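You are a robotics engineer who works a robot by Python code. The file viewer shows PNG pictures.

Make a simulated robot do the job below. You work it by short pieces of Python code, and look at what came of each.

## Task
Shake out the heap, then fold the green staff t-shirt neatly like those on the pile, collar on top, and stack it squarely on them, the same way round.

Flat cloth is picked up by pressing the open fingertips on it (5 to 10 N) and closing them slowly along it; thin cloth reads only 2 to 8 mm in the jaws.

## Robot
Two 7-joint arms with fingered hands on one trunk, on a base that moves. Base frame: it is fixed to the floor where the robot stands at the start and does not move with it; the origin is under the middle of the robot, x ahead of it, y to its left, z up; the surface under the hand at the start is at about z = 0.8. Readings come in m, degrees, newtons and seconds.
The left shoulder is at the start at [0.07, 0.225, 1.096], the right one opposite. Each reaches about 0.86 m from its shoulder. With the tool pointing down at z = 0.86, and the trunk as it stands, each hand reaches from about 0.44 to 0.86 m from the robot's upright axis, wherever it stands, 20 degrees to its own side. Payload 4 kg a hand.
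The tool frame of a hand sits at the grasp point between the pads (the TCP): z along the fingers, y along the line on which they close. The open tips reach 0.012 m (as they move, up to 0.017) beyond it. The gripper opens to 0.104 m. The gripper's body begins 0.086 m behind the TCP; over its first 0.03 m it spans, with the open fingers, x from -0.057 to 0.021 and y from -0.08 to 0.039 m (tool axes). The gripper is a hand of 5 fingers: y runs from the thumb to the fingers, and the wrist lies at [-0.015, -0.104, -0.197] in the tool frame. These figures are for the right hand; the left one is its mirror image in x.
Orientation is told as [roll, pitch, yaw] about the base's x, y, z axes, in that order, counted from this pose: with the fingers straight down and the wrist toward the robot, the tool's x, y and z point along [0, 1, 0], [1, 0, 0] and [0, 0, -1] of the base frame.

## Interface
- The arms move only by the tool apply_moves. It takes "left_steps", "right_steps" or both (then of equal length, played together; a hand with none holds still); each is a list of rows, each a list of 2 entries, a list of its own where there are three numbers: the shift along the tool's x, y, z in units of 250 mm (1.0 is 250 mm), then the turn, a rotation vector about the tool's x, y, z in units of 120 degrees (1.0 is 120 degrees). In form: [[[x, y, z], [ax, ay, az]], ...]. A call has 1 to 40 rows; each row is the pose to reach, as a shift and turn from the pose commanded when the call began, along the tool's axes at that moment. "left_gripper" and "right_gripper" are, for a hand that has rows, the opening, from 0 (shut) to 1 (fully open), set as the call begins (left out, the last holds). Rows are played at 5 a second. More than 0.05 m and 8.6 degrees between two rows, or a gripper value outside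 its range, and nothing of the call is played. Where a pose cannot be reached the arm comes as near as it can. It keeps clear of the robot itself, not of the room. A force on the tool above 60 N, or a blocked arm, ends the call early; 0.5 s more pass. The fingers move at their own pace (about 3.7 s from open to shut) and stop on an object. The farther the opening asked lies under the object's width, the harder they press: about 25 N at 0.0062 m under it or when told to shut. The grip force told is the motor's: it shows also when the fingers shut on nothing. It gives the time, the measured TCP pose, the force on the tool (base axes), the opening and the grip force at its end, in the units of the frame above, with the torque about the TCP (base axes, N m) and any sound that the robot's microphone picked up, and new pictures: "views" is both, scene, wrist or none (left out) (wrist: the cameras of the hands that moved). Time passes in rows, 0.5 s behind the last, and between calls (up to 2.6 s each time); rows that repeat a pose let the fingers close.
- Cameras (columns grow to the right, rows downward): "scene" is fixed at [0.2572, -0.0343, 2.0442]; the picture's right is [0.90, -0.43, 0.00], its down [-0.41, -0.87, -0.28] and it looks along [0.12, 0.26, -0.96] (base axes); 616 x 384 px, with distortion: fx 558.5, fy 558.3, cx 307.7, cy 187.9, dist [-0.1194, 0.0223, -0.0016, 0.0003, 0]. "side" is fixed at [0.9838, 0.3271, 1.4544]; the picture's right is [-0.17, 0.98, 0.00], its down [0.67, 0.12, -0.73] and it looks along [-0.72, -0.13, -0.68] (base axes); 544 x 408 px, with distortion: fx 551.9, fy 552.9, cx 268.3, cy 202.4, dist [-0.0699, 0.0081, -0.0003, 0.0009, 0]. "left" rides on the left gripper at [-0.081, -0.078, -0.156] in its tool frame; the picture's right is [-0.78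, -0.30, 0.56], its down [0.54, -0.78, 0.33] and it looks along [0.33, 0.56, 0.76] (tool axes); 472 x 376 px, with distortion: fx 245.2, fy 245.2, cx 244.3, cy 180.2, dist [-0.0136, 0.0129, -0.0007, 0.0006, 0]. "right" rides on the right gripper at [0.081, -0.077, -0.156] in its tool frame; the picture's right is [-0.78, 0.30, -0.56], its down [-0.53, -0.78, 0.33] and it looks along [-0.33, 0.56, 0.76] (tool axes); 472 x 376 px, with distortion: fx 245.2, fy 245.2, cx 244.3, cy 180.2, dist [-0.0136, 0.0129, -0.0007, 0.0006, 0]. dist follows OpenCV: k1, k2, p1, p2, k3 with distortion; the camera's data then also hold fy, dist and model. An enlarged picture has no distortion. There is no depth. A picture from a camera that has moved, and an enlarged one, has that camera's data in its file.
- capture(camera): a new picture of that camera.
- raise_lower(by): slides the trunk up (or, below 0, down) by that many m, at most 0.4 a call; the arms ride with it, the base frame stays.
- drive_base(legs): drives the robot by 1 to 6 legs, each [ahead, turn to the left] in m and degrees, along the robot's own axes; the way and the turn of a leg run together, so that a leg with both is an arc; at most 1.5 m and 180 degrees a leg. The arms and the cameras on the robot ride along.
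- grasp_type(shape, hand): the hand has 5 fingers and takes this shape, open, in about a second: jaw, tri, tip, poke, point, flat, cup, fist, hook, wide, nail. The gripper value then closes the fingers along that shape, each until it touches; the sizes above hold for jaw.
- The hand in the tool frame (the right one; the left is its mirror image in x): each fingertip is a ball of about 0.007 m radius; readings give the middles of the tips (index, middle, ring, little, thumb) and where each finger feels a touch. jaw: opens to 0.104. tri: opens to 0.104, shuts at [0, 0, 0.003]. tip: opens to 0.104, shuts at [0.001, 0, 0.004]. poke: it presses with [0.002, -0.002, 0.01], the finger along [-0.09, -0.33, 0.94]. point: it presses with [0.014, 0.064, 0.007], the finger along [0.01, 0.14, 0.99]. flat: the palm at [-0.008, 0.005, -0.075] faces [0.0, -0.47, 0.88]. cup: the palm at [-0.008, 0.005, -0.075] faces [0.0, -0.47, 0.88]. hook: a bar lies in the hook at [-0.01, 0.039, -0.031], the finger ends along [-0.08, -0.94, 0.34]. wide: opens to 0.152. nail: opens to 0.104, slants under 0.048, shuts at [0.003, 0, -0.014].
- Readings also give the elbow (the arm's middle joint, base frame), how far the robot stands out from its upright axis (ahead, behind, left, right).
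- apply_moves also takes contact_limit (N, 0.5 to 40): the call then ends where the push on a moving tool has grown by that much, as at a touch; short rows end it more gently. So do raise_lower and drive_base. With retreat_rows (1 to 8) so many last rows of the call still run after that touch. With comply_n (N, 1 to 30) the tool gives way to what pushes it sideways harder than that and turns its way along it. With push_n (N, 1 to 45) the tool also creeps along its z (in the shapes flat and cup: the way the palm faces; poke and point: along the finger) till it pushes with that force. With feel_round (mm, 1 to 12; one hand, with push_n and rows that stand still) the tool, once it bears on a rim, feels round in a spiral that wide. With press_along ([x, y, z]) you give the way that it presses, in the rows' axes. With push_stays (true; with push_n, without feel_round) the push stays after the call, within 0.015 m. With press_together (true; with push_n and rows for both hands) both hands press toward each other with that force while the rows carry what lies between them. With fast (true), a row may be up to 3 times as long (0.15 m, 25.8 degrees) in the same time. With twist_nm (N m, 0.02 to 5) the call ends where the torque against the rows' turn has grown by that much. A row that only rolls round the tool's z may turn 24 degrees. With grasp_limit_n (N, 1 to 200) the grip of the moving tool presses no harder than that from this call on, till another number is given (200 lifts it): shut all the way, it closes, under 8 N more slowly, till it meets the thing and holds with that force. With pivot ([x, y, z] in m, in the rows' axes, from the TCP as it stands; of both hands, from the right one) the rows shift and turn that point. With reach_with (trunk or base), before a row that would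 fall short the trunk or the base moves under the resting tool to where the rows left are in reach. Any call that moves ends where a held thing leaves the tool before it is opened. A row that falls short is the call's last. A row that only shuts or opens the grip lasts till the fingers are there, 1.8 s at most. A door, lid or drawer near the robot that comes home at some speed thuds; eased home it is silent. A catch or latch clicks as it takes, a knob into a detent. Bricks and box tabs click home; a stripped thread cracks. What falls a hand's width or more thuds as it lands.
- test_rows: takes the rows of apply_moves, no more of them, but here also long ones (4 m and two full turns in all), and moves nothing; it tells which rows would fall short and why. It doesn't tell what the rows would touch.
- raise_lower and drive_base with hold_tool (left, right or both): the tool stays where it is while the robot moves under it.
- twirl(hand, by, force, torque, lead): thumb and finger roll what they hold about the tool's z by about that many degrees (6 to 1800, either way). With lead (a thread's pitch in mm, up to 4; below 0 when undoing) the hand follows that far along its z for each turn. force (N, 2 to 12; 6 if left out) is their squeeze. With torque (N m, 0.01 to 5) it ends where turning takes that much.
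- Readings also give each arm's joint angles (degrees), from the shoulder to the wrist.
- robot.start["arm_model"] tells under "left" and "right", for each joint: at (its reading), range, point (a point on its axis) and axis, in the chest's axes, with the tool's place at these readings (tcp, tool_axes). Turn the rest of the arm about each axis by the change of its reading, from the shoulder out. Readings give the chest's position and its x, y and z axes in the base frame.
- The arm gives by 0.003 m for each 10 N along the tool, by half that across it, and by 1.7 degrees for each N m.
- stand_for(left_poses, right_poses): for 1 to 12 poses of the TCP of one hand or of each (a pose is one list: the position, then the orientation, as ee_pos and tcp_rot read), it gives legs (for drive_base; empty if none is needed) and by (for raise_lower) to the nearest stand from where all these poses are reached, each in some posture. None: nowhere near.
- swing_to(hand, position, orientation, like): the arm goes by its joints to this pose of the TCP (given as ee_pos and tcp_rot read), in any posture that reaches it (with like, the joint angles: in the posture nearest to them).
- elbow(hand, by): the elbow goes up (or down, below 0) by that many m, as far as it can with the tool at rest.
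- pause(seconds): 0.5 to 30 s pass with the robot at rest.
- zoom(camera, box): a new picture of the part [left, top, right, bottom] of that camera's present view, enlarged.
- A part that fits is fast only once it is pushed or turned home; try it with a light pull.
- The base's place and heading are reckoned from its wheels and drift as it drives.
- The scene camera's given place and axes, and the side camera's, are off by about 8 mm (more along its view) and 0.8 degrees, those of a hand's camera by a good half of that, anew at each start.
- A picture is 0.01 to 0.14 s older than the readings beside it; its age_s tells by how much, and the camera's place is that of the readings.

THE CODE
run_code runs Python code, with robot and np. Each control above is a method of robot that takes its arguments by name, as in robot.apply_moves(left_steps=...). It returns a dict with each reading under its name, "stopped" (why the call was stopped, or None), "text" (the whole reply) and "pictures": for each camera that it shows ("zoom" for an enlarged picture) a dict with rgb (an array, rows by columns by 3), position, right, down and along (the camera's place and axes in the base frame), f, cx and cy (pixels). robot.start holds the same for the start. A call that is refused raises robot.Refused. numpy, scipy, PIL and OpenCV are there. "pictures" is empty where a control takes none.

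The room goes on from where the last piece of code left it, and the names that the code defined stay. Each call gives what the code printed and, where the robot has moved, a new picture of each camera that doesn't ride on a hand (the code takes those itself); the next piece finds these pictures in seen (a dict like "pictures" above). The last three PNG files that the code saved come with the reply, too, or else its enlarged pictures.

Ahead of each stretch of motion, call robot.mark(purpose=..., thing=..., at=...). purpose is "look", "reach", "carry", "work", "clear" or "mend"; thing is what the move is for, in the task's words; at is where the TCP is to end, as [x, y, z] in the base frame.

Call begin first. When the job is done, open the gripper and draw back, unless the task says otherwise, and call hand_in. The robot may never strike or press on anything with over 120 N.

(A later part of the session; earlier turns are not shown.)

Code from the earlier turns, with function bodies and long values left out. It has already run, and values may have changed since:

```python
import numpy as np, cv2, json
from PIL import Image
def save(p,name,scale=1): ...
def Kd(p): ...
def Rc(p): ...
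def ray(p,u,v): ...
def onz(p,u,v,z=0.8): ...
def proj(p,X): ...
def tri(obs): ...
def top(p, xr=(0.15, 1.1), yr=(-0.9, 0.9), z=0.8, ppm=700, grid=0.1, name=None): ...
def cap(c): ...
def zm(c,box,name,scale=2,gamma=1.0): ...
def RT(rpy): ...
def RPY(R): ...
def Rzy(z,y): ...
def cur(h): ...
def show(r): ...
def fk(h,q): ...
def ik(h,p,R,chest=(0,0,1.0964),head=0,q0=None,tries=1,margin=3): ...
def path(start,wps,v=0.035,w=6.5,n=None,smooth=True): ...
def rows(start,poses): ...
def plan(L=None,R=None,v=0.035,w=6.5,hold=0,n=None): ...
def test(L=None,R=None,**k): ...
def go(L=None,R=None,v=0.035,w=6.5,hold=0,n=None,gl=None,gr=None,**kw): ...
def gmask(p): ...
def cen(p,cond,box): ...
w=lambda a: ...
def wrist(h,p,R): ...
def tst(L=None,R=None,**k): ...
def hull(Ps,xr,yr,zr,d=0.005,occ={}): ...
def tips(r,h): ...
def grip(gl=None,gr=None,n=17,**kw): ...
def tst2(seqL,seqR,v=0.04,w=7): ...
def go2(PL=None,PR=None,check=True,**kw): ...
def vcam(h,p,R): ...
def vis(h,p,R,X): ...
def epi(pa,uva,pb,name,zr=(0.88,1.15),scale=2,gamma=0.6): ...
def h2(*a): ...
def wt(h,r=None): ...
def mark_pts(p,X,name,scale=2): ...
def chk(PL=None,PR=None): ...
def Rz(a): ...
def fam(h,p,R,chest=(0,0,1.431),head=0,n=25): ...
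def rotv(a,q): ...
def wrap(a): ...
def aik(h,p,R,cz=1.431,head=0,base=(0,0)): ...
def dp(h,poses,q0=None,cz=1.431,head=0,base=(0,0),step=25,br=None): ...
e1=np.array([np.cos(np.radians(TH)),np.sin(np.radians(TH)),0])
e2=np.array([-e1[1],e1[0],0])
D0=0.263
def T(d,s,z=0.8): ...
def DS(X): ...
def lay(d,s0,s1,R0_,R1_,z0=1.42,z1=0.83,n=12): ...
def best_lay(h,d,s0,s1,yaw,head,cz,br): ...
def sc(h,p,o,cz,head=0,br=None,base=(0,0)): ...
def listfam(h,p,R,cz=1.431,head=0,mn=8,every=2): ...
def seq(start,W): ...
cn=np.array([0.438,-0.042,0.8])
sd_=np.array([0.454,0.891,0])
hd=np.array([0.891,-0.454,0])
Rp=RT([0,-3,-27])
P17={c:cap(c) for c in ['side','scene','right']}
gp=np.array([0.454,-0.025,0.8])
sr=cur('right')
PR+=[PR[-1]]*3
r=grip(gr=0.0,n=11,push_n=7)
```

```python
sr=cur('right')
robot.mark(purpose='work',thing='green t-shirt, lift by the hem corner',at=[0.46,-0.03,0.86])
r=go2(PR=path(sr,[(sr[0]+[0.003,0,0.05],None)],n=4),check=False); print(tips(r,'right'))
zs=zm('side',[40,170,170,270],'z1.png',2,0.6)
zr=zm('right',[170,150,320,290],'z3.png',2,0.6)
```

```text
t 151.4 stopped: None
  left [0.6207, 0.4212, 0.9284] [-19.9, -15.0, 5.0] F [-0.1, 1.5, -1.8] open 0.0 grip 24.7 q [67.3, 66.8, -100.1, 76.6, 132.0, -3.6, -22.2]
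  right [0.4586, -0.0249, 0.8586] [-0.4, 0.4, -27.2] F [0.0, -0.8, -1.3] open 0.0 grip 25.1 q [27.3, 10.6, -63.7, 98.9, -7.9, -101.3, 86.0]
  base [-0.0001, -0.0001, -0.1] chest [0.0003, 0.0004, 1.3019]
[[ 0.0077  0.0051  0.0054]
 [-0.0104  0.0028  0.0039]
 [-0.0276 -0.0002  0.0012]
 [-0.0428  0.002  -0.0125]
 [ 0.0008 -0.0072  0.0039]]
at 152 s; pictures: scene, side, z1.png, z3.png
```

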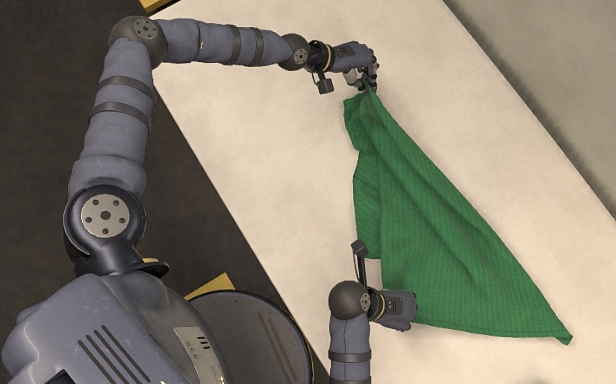

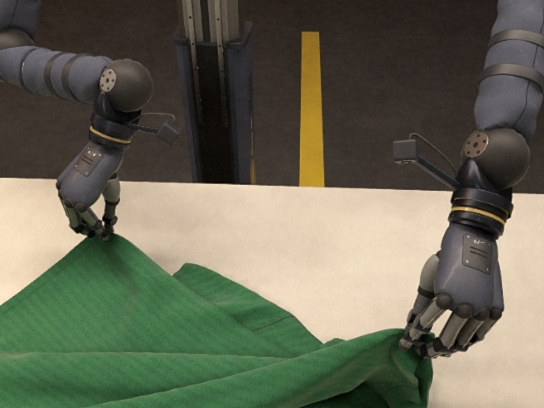

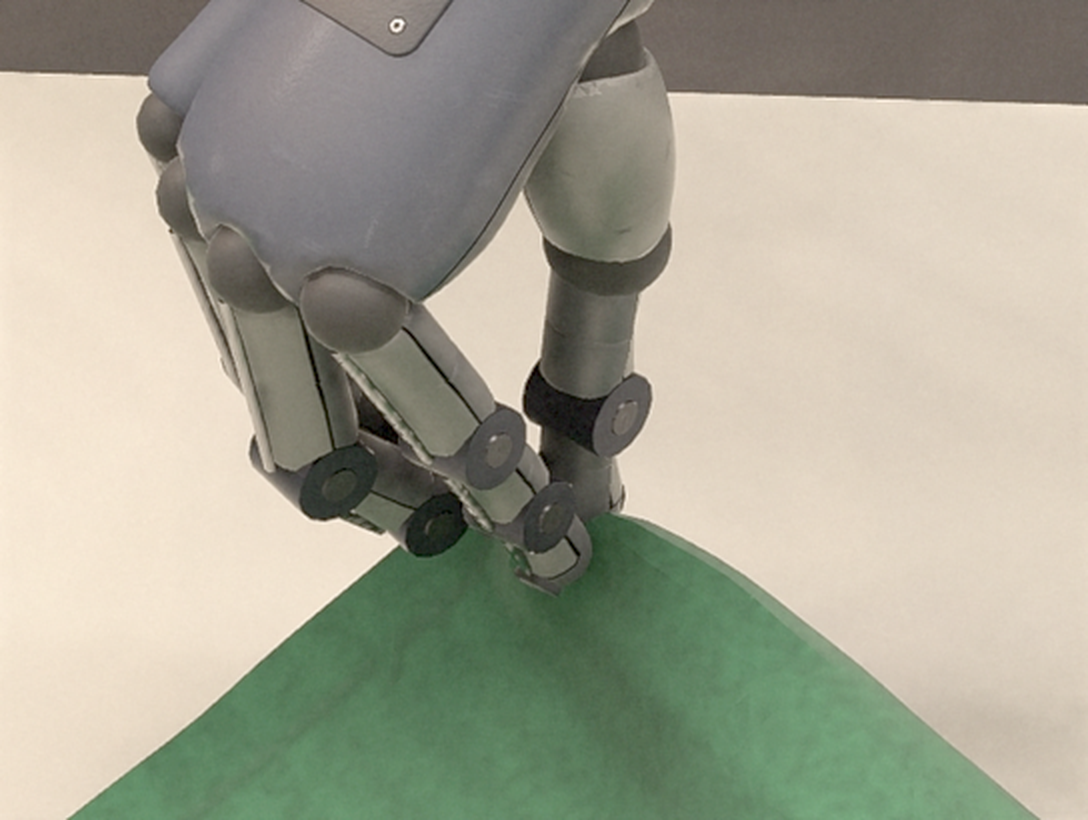

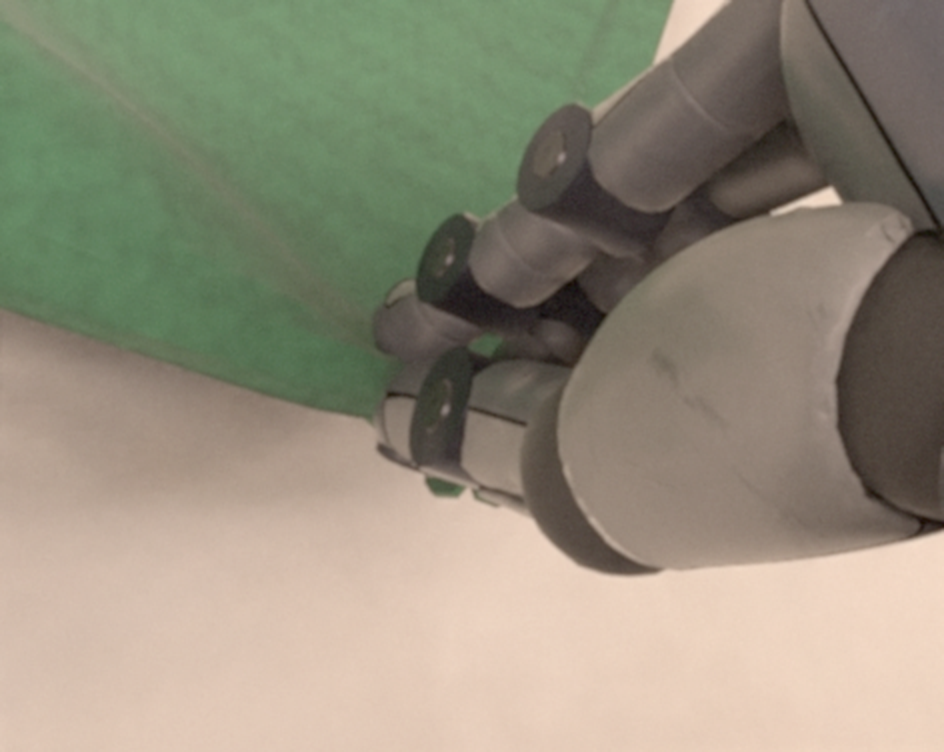

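```python
sl,sr=cur('left'),cur('right')
PL=path(sl,[(T(0.37,0.36,1.10),RT([-20,-20,6])),(T(0.33,0.38,1.33),RT([-20,-30,6.6]))],n=14)
PR=path(sr,[(T(0.27,-0.13,1.06),RT([10,-10,-10])),(T(0.33,-0.17,1.33),RT([20,-30,6.6]))],n=14)
print([round(float(np.linalg.norm(a[0]-b[0])),3) for a,b in zip(PL,PR)])
robot.mark(purpose='work',thing='green t-shirt, lift by one side to shake out',at=T(0.33,-0.17,1.46).tolist())
r=go2(PL,PR)
if r is not None:
    r=robot.raise_lower(by=0.13); show(r)
P18={c:cap(c) for c in ['side','left','scene','right']}
save(P18['left'],'a.png',2);save(P18['right'],'b.png',2)
```

```text
[0.481, 0.484, 0.487, 0.492, 0.496, 0.501, 0.507, 0.512, 0.519, 0.525, 0.531, 0.538, 0.544, 0.55]
t 157.9 stopped: None
  left [0.5449, 0.4444, 1.3304] [-20.1, -29.9, 6.4] F [0.9, -1.7, -1.0] open 0.0 grip 25.2 q [20.1, 78.5, 14.6, 105.0, 82.8, -57.0, 22.5]
  right [0.6066, -0.1008, 1.3305] [20.2, -30.2, 6.2] F [-0.7, 0.8, -2.5] open 0.0 grip 25.4 q [64.5, 28.5, -28.5, 112.5, 40.8, -81.8, 44.4]
  base [-0.0001, -0.0001, -0.1] chest [0.0004, 0.0004, 1.3023]
t 160.1 stopped: None
  left [0.5452, 0.4444, 1.4592] [-20.1, -29.9, 6.4] F [0.5, -2.3, -0.8] open 0.0 grip 25.2 q [19.1, 78.3, 15.2, 105.1, 82.7, -56.7, 22.4]
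  right [0.6069, -0.1011, 1.4596] [20.2, -30.1, 6.2] F [-0.6, 0.5, -2.9] open 0.0 grip 25.4 q [64.4, 28.8, -28.9, 112.6, 40.8, -81.4, 44.6]
  base [-0.0001, -0.0001, -0.1] chest [0.0005, 0.0002, 1.4333]
at 160 s; pictures: scene, side, a.png, b.png
```

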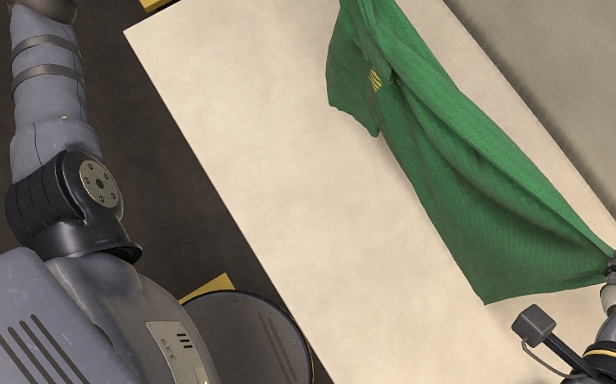

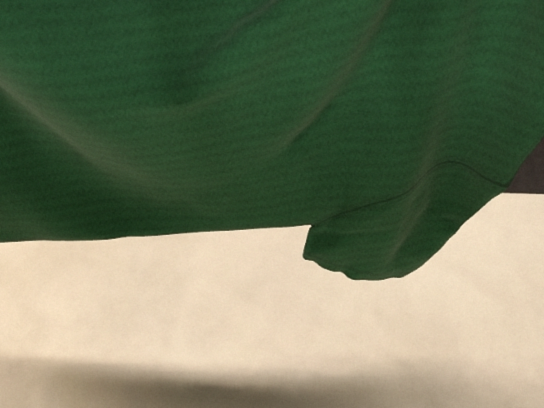

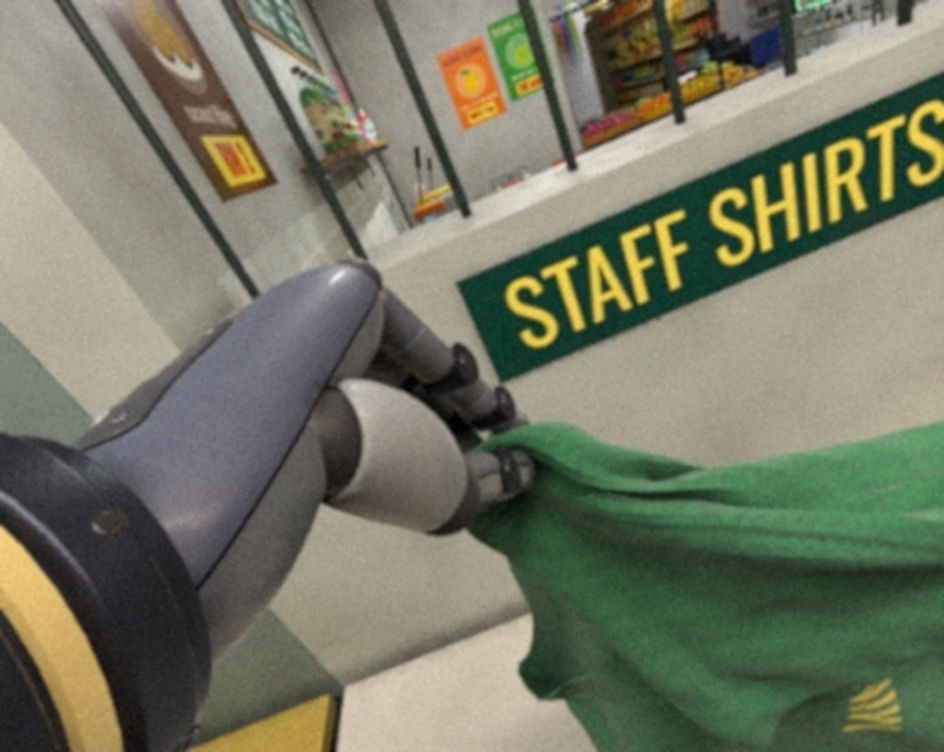

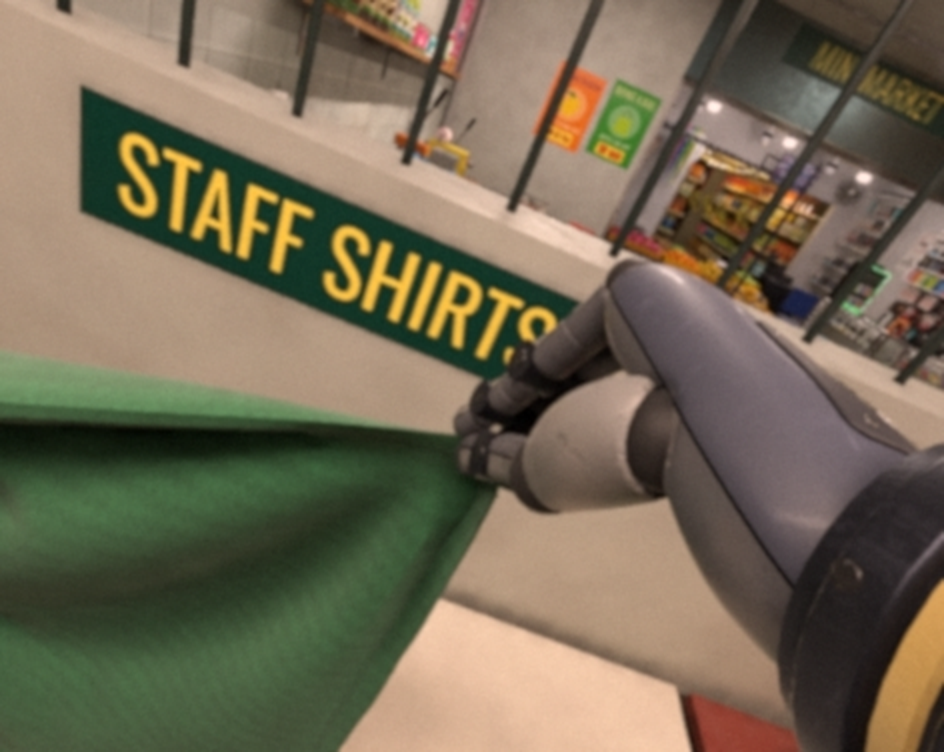

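```python
P18={c:cap(c) for c in ['side','left','scene','right']}
def ond(p,u,v,d):
    o,r=ray(p,u,v); t=(d+D0-o@e1)/(r@e1); return DS(o+t*r)
def front(p,d,sr=(-0.35,0.6),zr=(0.8,1.55),ppm=1000,name=None,gamma=0.7):
    W=int((sr[1]-sr[0])*ppm);H=int((zr[1]-zr[0])*ppm)
    ss=sr[1]-(np.arange(W)+.5)/ppm; zs=zr[1]-(np.arange(H)+.5)/ppm; Sg,Zg=np.meshgrid(ss,zs)
    X=(d+D0)*e1+Sg.ravel()[:,None]*e2+Zg.ravel()[:,None]*np.array([0,0,1.])
    uv=proj(p,X).reshape(H,W,2).astype(np.float32)
    im=cv2.remap(((np.asarray(p['rgb'])/255.)**gamma*255).astype(np.uint8),uv[...,0],uv[...,1],cv2.INTER_CUBIC); ov=im.copy()
    for z in np.arange(0.8,zr[1],0.1): v=int((zr[1]-z)*ppm); cv2.line(ov,(0,v),(W,v),(0,120,255),1); cv2.putText(ov,'%.1f'%z,(2,v-2),0,0.5,(255,0,0),2)
    for s in np.arange(np.ceil(sr[0]*10)/10,sr[1],0.1): u=int((sr[1]-s)*ppm); cv2.line(ov,(u,0),(u,H),(0,120,255),1); cv2.putText(ov,'%.1f'%s,(u+2,14),0,0.5,(255,0,0),2)
    im=cv2.addWeighted(ov,0.45,im,0.55,0)
    if name: Image.fromarray(im).save(name)
    return im
front(P18['scene'],0.33,name='a.png');front(P18['side'],0.33,name='b.png');front(P18['left'],0.33,name='c.png');
```

```text
at 161 s; pictures: a.png, b.png, c.png
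```

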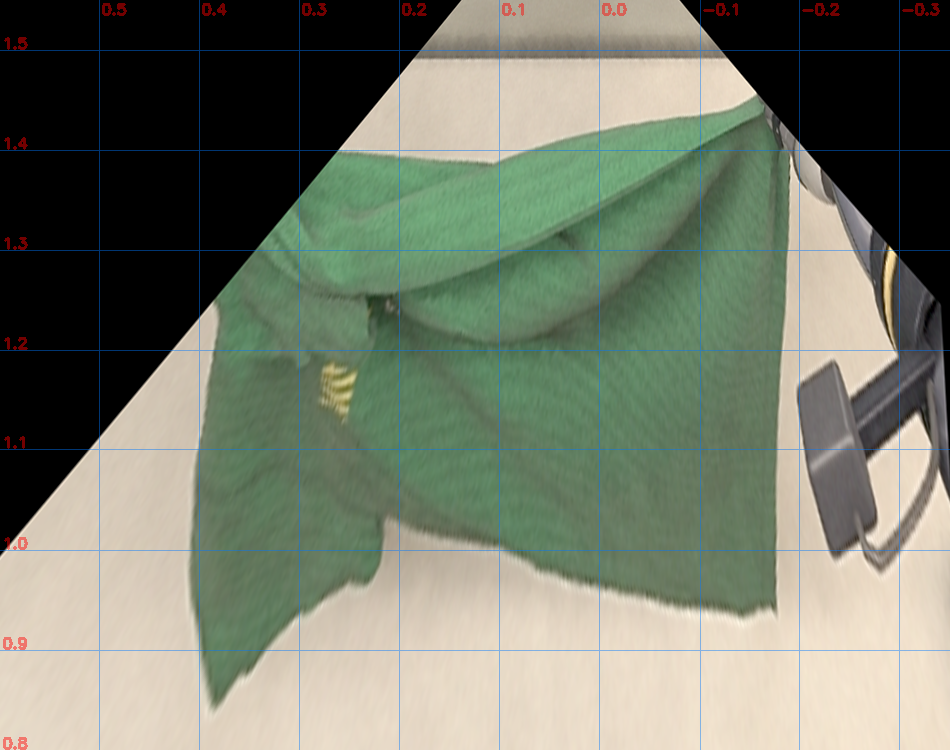

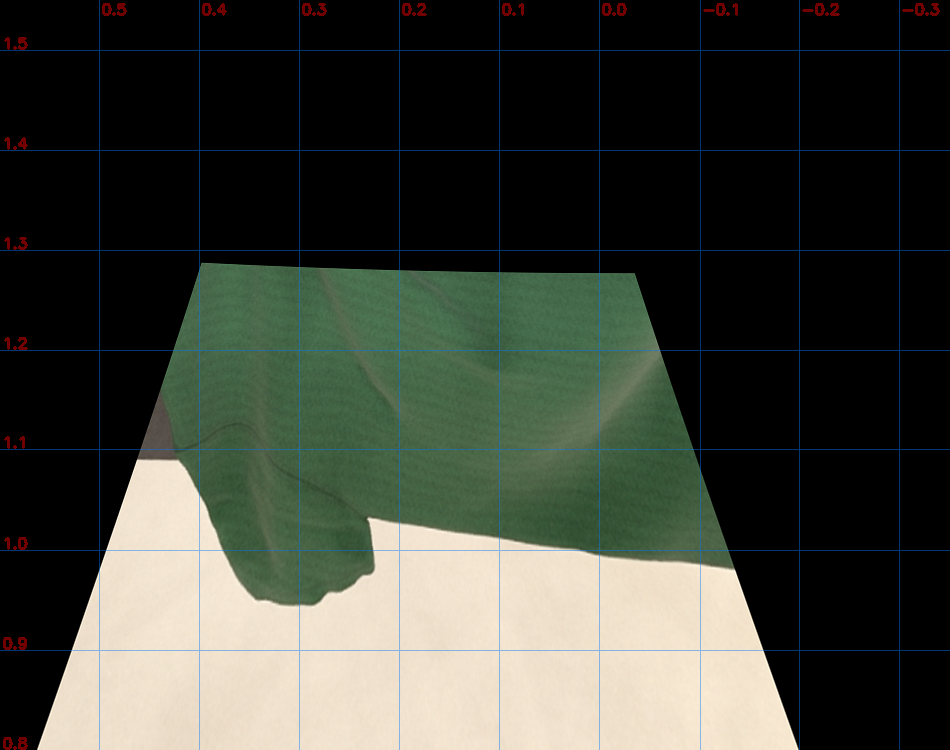

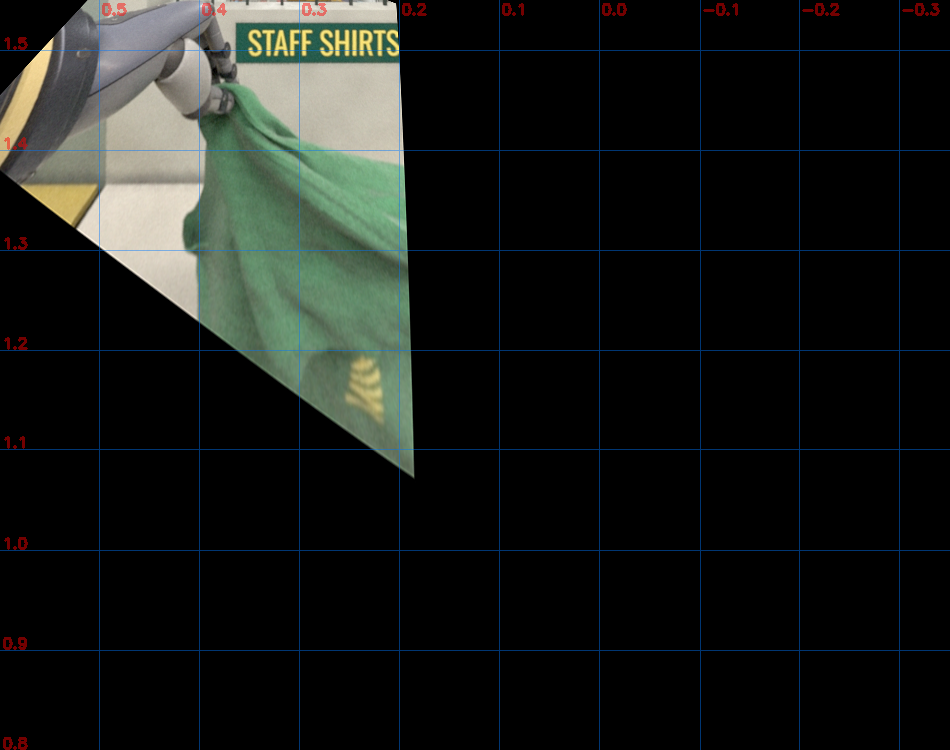

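```python
sl,sr=cur('left'),cur('right')
SL,SR=0.39,-0.19
RL=RT([-20,-35,6.6]);RR=RT([20,-35,6.6])
pts=[(0.34,1.48),(0.35,1.52),(0.36,1.55),(0.40,1.44),(0.40,1.44),(0.36,1.56),(0.36,1.56),(0.40,1.44),(0.40,1.44),(0.36,1.56),(0.36,1.56),(0.40,1.44),(0.41,1.44),(0.42,1.44)]
fr=[0.4,0.8]+[1]*12
PL=[(T(d,0.38+(SL-0.38)*f,z),RL) for (d,z),f in zip(pts,fr)]
PR=[(T(d,-0.17+(SR+0.17)*f,z),RR) for (d,z),f in zip(pts,fr)]
robot.mark(purpose='work',thing='green t-shirt, shake out',at=T(0.42,SR,1.44).tolist())
r=go2(PL,PR,fast=True)
r=robot.pause(seconds=1.0); show(r)
P19={c:cap(c) for c in ['side','left','scene','right']}
front(P19['scene'],0.42,name='a.png');save(P19['left'],'b.png',2);save(P19['right'],'c.png',2)
```

```text
t 165.5 stopped: None
  left [0.633, 0.467, 1.441] [-19.8, -35.1, 6.6] F [0.7, 0.2, -1.2] open 0.0 grip 25.2 q [45.4, 49.4, 8.9, 89.6, 62.1, -69.1, 3.9]
  right [0.6998, -0.1104, 1.4417] [19.7, -35.0, 6.9] F [-1.7, 0.6, -2.3] open 0.0 grip 24.8 q [64.2, 25.5, -30.2, 95.1, 38.6, -64.4, 33.2]
  base [-0.0001, -0.0002, -0.1] chest [0.0009, 0.0004, 1.431]
t 166.6 stopped: None
  left [0.6323, 0.4667, 1.4414] [-19.8, -35.1, 6.6] F [0.5, 0.1, -1.0] open 0.0 grip 24.7 q [45.3, 49.4, 8.9, 89.7, 62.1, -69.1, 4.0]
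  right [0.6995, -0.1102, 1.4417] [19.7, -35.0, 6.9] F [-1.6, 0.5, -2.4] open 0.0 grip 25.4 q [64.2, 25.4, -30.3, 95.1, 38.6, -64.4, 33.2]
  base [-0.0001, -0.0002, -0.1] chest [0.0005, 0.0003, 1.431]
at 167 s; pictures: scene, side, a.png, b.png, c.png
```

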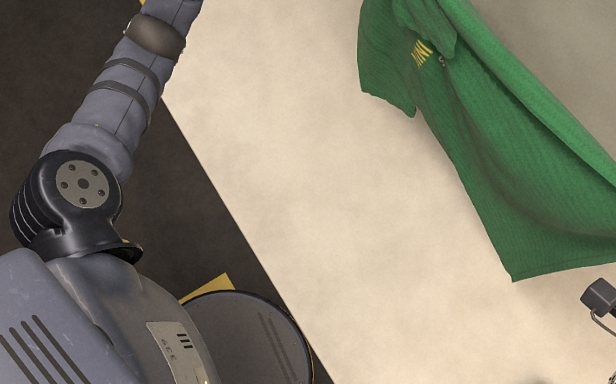

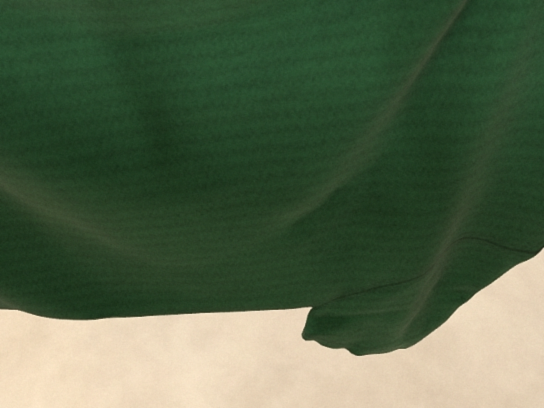

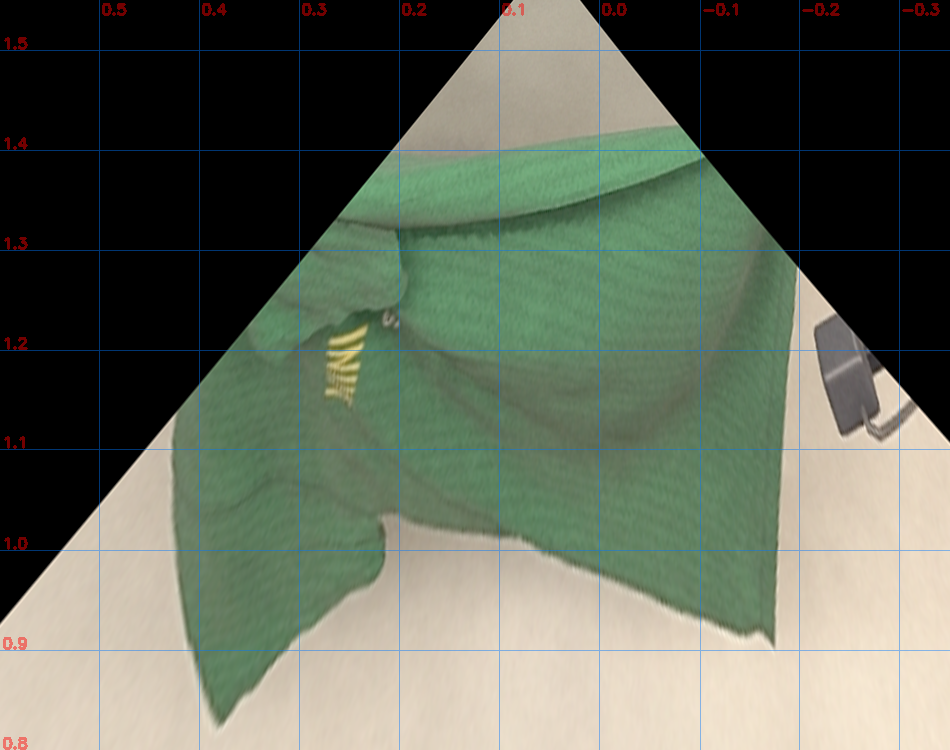

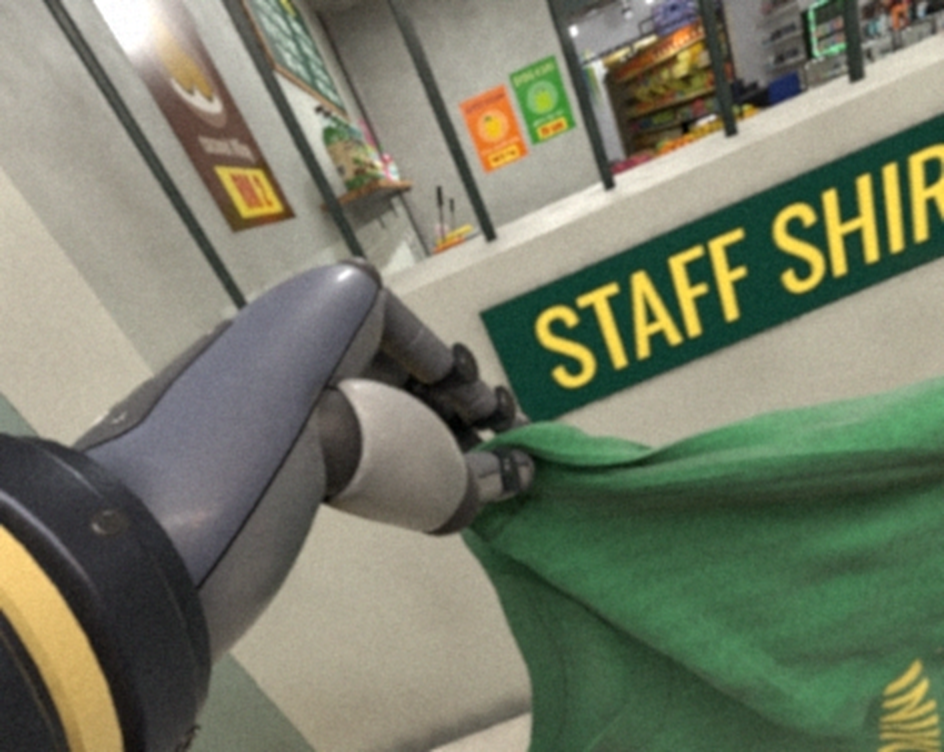

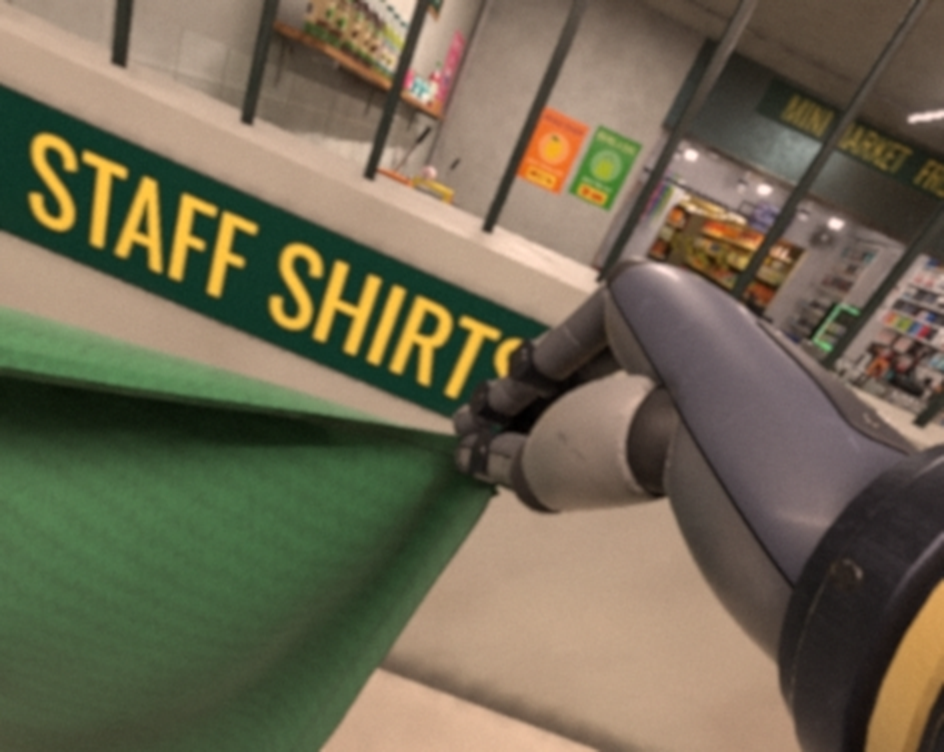

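```python
print(DS(tri([(P19['scene'],360,92),(P19['side'],357,355)])[0]),DS(tri([(P19['scene'],413,117),(P19['side'],303,337)])[0]))
sl,sr=cur('left'),cur('right')
SL,SR=0.39,-0.195
PL=path(sl,[(T(0.615,SL,1.43),RT([-20,-58,6.6]))],n=8)
PR=path(sr,[(T(0.615,SR,1.46),RT([20,-58,6.6]))],n=8)
robot.mark(purpose='work',thing='green t-shirt, lay flat on its front',at=T(0.14,SL,1.0).tolist())
r=go2(PL,PR)
if r is not None:
    r=robot.raise_lower(by=-0.12); show(r)
P20={c:cap(c) for c in ['side','scene']}
zc=zm('scene',[380,0,616,280],'z2.png',2,0.7)
```

```text
[0.39164725 0.3219729  0.89730626] [0.42754274 0.2248205  0.96410674]
t 169.5 stopped: None
  left [0.8282, 0.4886, 1.4292] [-20.4, -58.0, 7.0] F [0.2, 1.3, -0.9] open 0.0 grip 24.6 q [73.8, 29.6, 8.1, 30.0, 81.2, -40.1, -62.4]
  right [0.8947, -0.0921, 1.4605] [20.4, -57.9, 6.4] F [-0.6, -0.2, -3.8] open 0.0 grip 25.3 q [81.4, 6.0, -34.9, 30.2, 86.5, -14.3, -36.6]
  base [-0.0001, -0.0002, -0.1] chest [0.0008, 0.0006, 1.431]
t 171.6 stopped: None
  left [0.8275, 0.4892, 1.3109] [-20.4, -58.1, 7.0] F [-1.0, 0.1, 2.2] open 0.0 grip 25.4 q [74.0, 29.7, 8.0, 29.5, 81.6, -40.1, -62.9]
  right [0.8937, -0.0919, 1.3416] [20.4, -57.9, 6.4] F [-0.5, -1.4, -2.5] open 0.0 grip 25.0 q [81.8, 6.7, -38.3, 30.3, 89.6, -13.3, -36.4]
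  base [-0.0001, -0.0002, -0.1] chest [-0.0001, 0.0002, 1.3123]
at 172 s; pictures: scene, side, z2.png
```

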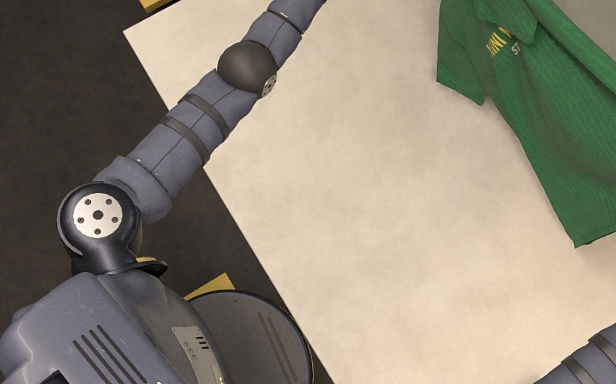

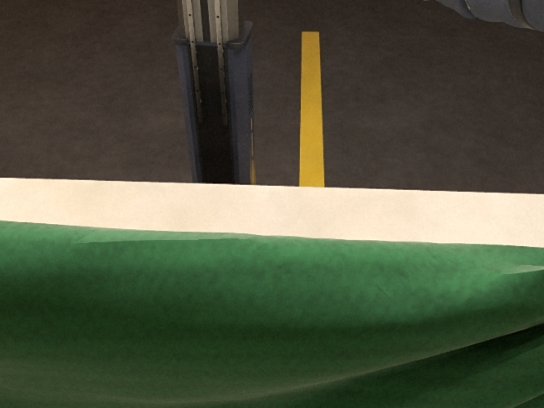

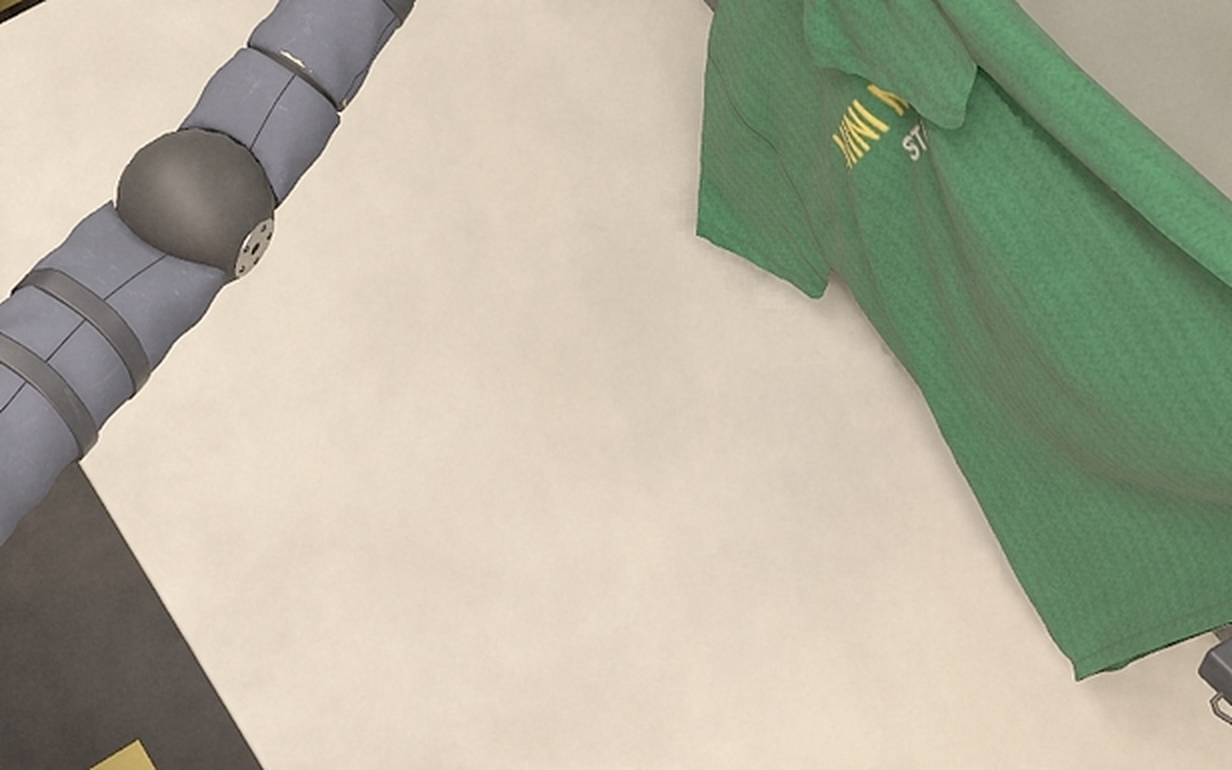

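```python
print(DS(onz(P20['scene'],436,80)),DS(onz(P20['scene'],481,105)),DS(onz(P20['scene'],576,247)))
sl,sr=cur('left'),cur('right')
PL=path(sl,[(T(0.50,SL,1.30),RT([-20,-52,6.6])),(T(0.40,SL,1.255),RT([-20,-45,6.6]))],n=8)
PR=path(sr,[(T(0.50,SR,1.315),RT([20,-52,6.6])),(T(0.39,SR,1.26),RT([20,-45,6.6]))],n=8)
r=go2(PL,PR)
P21={c:cap(c) for c in ['side','scene']}
zc=zm('scene',[330,0,616,310],'z2.png',2,0.7)
```

```text
[0.60217691 0.31613465 0.8       ] [0.65782327 0.20216081 0.8       ] [ 0.63445475 -0.2031785   0.8       ]
t 175.9 stopped: None
  left [0.6142, 0.4634, 1.2546] [-19.5, -45.1, 6.2] F [0.1, 0.6, -0.8] open 0.0 grip 25.0 q [22.7, 44.3, 21.2, 99.0, 66.0, -53.1, -5.2]
  right [0.6724, -0.1186, 1.258] [19.5, -45.2, 7.1] F [-0.5, 0.0, -3.3] open 0.0 grip 24.8 q [45.8, 29.5, -27.2, 107.5, 28.1, -49.6, 34.6]
  base [-0.0001, -0.0002, -0.1] chest [0.0008, 0.0003, 1.3119]
at 176 s; pictures: scene, side, z2.png
```

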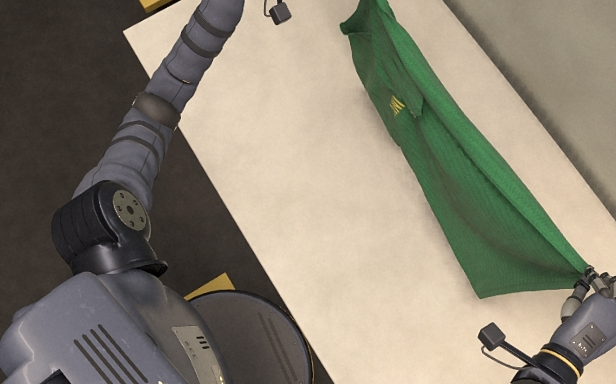

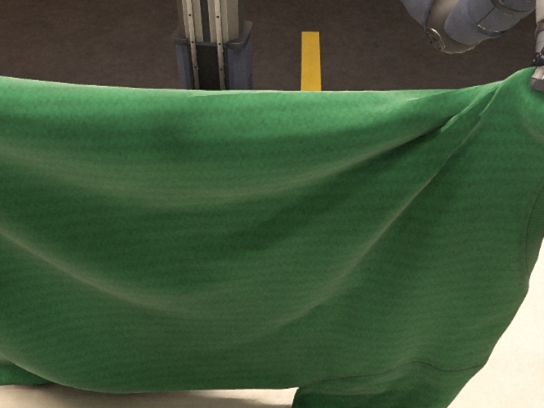

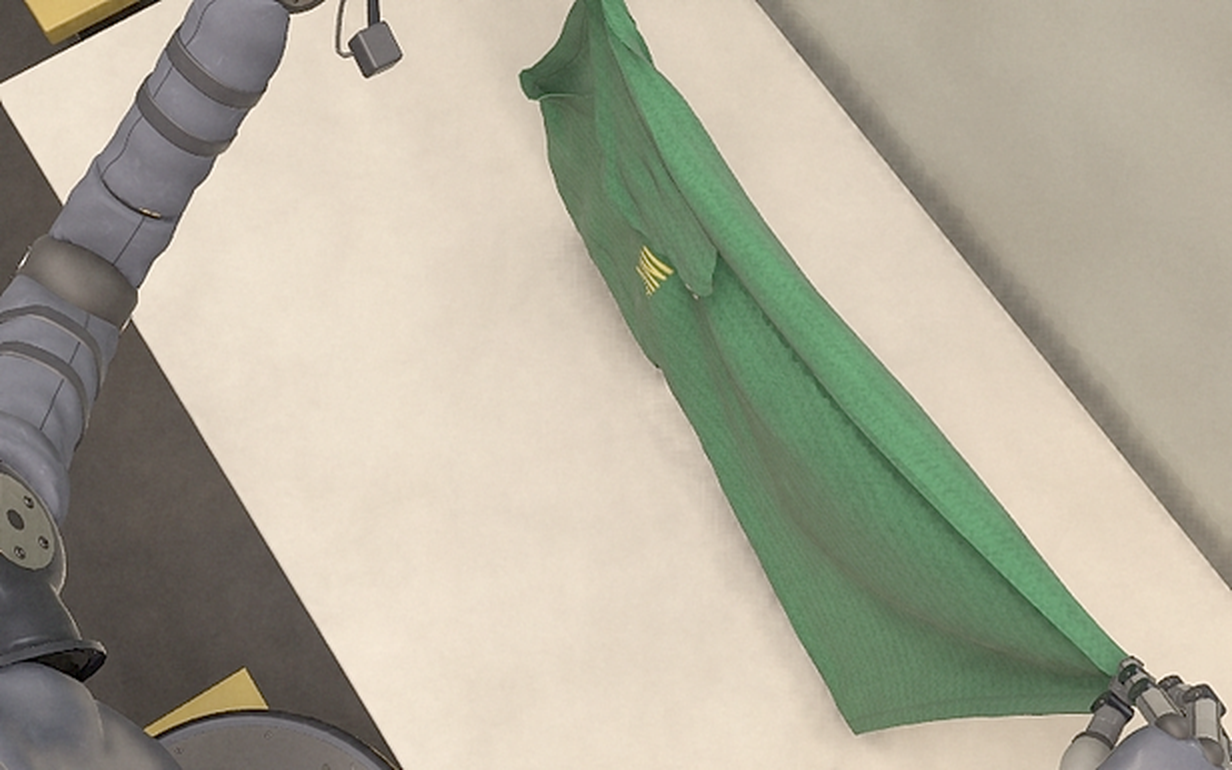

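```python
print(DS(onz(P21['scene'],478,298)),DS(onz(P21['side'],50,384)),DS(onz(P21['side'],297,389)))
zs=zm('side',[0,300,150,408],'z1.png',2,0.55)
zc=zm('scene',[430,230,560,320],'z2.png',2,0.7)
save(cap('right'),'a.png',2)
```

```text
[ 0.36925066 -0.17064356  0.8       ] [ 0.41208944 -0.094738    0.8       ] [0.39656406 0.22722831 0.8       ]
at 178 s; pictures: z1.png, z2.png, a.png
```

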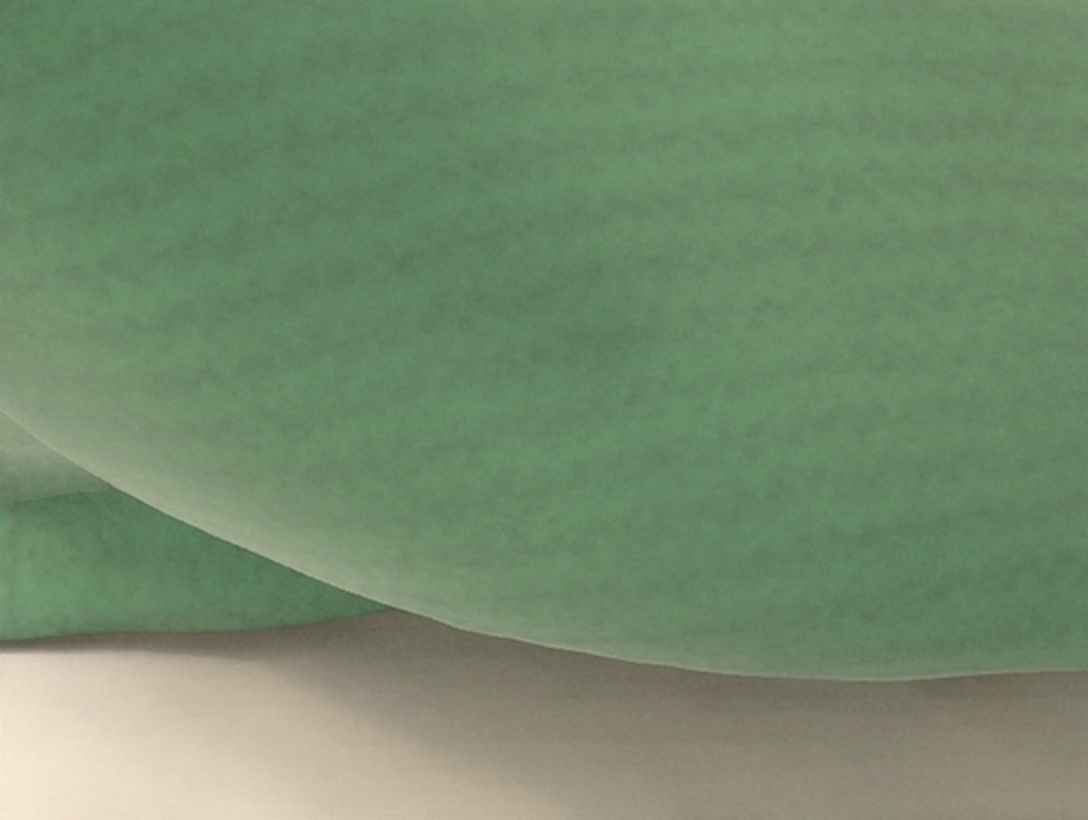

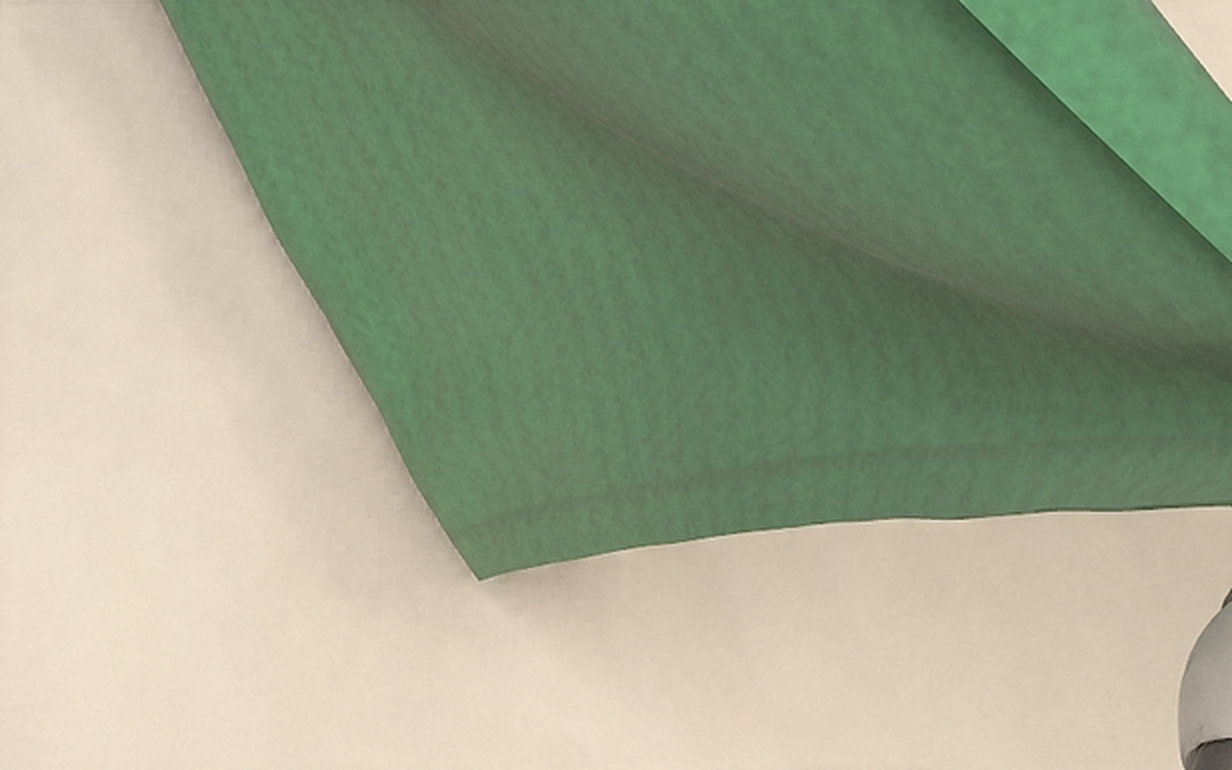

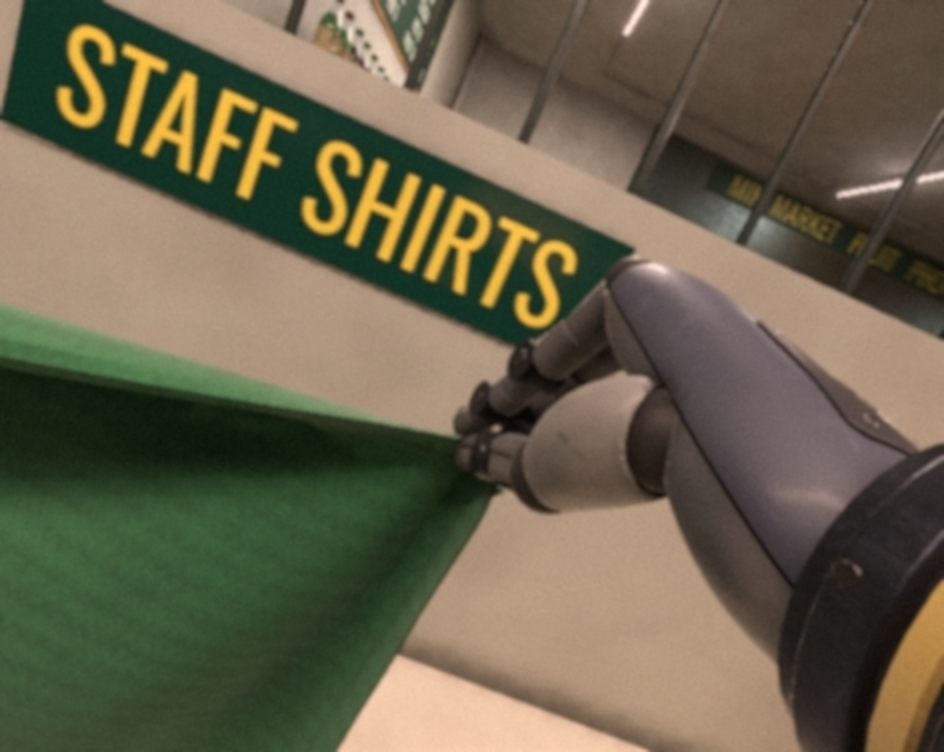

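```python
def chain(traj,L,mu=0.4,drag=0.3,Lb=0.018,n=24,curl=0.0,dt=0.0002,tend=None):
    ts=np.arange(len(traj))*0.2; tr=np.array(traj); l=L/n
    x=np.stack([np.full(n+1,tr[0,0]),tr[0,1]-np.arange(n+1)*l],1); v=np.zeros_like(x)
    B=9.81*Lb**3; ks=400/l/l*0.25; tend=tend or ts[-1]+0.8; hp=tr[0].copy(); out=[]
    for k in range(int(tend/dt)):
        t=k*dt; aim=np.array([np.interp(t,ts,tr[:,0]),np.interp(t,ts,tr[:,1])]); hv=(aim-hp)/0.1; hp+=hv*dt; x[0]=hp; v[0]=hv
        e=x[1:]-x[:-1]; d=np.linalg.norm(e,axis=1,keepdims=True); u=e/d
        f=(ks*(d-l)+60*((v[1:]-v[:-1])*u).sum(1,keepdims=True))*u
        a=np.zeros_like(x); a[:-1]+=f; a[1:]-=f; a[:,1]-=9.81
        c=(x[2:]-2*x[1:-1]+x[:-2])*B/l**4; a[2:]-=c; a[1:-1]+=2*c; a[:-2]-=c
        a-=drag*v+2.4*np.abs(v)*v
        v+=a*dt; hit=(x[:,1]<=0)&(v[:,1]<0); jn=np.where(hit,-v[:,1],0); v[:,1]+=jn; v[:,0]-=np.sign(v[:,0])*np.minimum(np.abs(v[:,0]),mu*jn)
        x+=v*dt
        if k%int(0.2/dt)==0: out.append((round(t,1),round(hp[0],2),round(hp[1],2),round(x[-1,0],3),round(x[-1,1],3)))
    return x,out
traj=[(0.40,0.56),(0.454,0.56),(0.508,0.56),(0.562,0.55),(0.61,0.53),(0.57,0.455),(0.50,0.40),(0.44,0.36),(0.385,0.33),(0.335,0.30),(0.29,0.275),(0.25,0.25),(0.22,0.235)]
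for L,dr in [(0.52,0.3),(0.46,0.3),(0.46,3.0)]:
    x,o=chain(traj,L,drag=dr); print(L,dr,[tuple(float(b) for b in a) for a in o])
```

```text
0.52 0.3 [(0.0, 0.4, 0.56, 0.4, 0.04), (0.2, 0.43, 0.56, 0.4, 0.039), (0.4, 0.48, 0.56, 0.399, 0.042), (0.6, 0.54, 0.55, 0.484, 0.028), (0.8, 0.59, 0.54, 0.578, 0.005), (1.0, 0.58, 0.49, 0.617, -0.0), (1.2, 0.53, 0.43, 0.62, -0.0), (1.4, 0.47, 0.38, 0.581, -0.0), (1.6, 0.41, 0.35, 0.53, -0.0), (1.8, 0.36, 0.32, 0.52, -0.0), (2.0, 0.31, 0.29, 0.518, -0.0), (2.2, 0.27, 0.26, 0.513, -0.0), (2.4, 0.24, 0.24, 0.495, -0.0), (2.6, 0.22, 0.24, 0.469, -0.0), (2.8, 0.22, 0.24, 0.463, -0.0), (3.0, 0.22, 0.24, 0.463, -0.0)]
0.46 0.3 [(0.0, 0.4, 0.56, 0.4, 0.1), (0.2, 0.43, 0.56, 0.4, 0.1), (0.4, 0.48, 0.56, 0.398, 0.107), (0.6, 0.54, 0.55, 0.505, 0.089), (0.8, 0.59, 0.54, 0.582, 0.069), (1.0, 0.58, 0.49, 0.664, 0.026), (1.2, 0.53, 0.43, 0.687, -0.0), (1.4, 0.47, 0.38, 0.625, -0.0), (1.6, 0.41, 0.35, 0.571, -0.0), (1.8, 0.36, 0.32, 0.563, -0.0), (2.0, 0.31, 0.29, 0.563, -0.0), (2.2, 0.27, 0.26, 0.562, -0.0), (2.4, 0.24, 0.24, 0.558, -0.0), (2.6, 0.22, 0.24, 0.535, -0.0), (2.8, 0.22, 0.24, 0.525, -0.0), (3.0, 0.22, 0.24, 0.525, -0.0)]
0.46 3.0 [(0.0, 0.4, 0.56, 0.4, 0.1), (0.2, 0.43, 0.56, 0.4, 0.098), (0.4, 0.48, 0.56, 0.4, 0.101), (0.6, 0.54, 0.55, 0.462, 0.09), (0.8, 0.59, 0.54, 0.534, 0.071), (1.0, 0.58, 0.49, 0.594, 0.019), (1.2, 0.53, 0.43, 0.615, -0.0), (1.4, 0.47, 0.38, 0.611, -0.0), (1.6, 0.41, 0.35, 0.591, -0.0), (1.8, 0.36, 0.32, 0.562, -0.0), (2.0, 0.31, 0.29, 0.547, -0.0), (2.2, 0.27, 0.26, 0.535, -0.0), (2.4, 0.24, 0.24, 0.517, -0.0), (2.6, 0.22, 0.24, 0.498, -0.0), (2.8, 0.22, 0.24, 0.493, -0.0), (3.0, 0.22, 0.24, 0.493, -0.0)]
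at 178 s; pictures: none, as the robot has not moved
```

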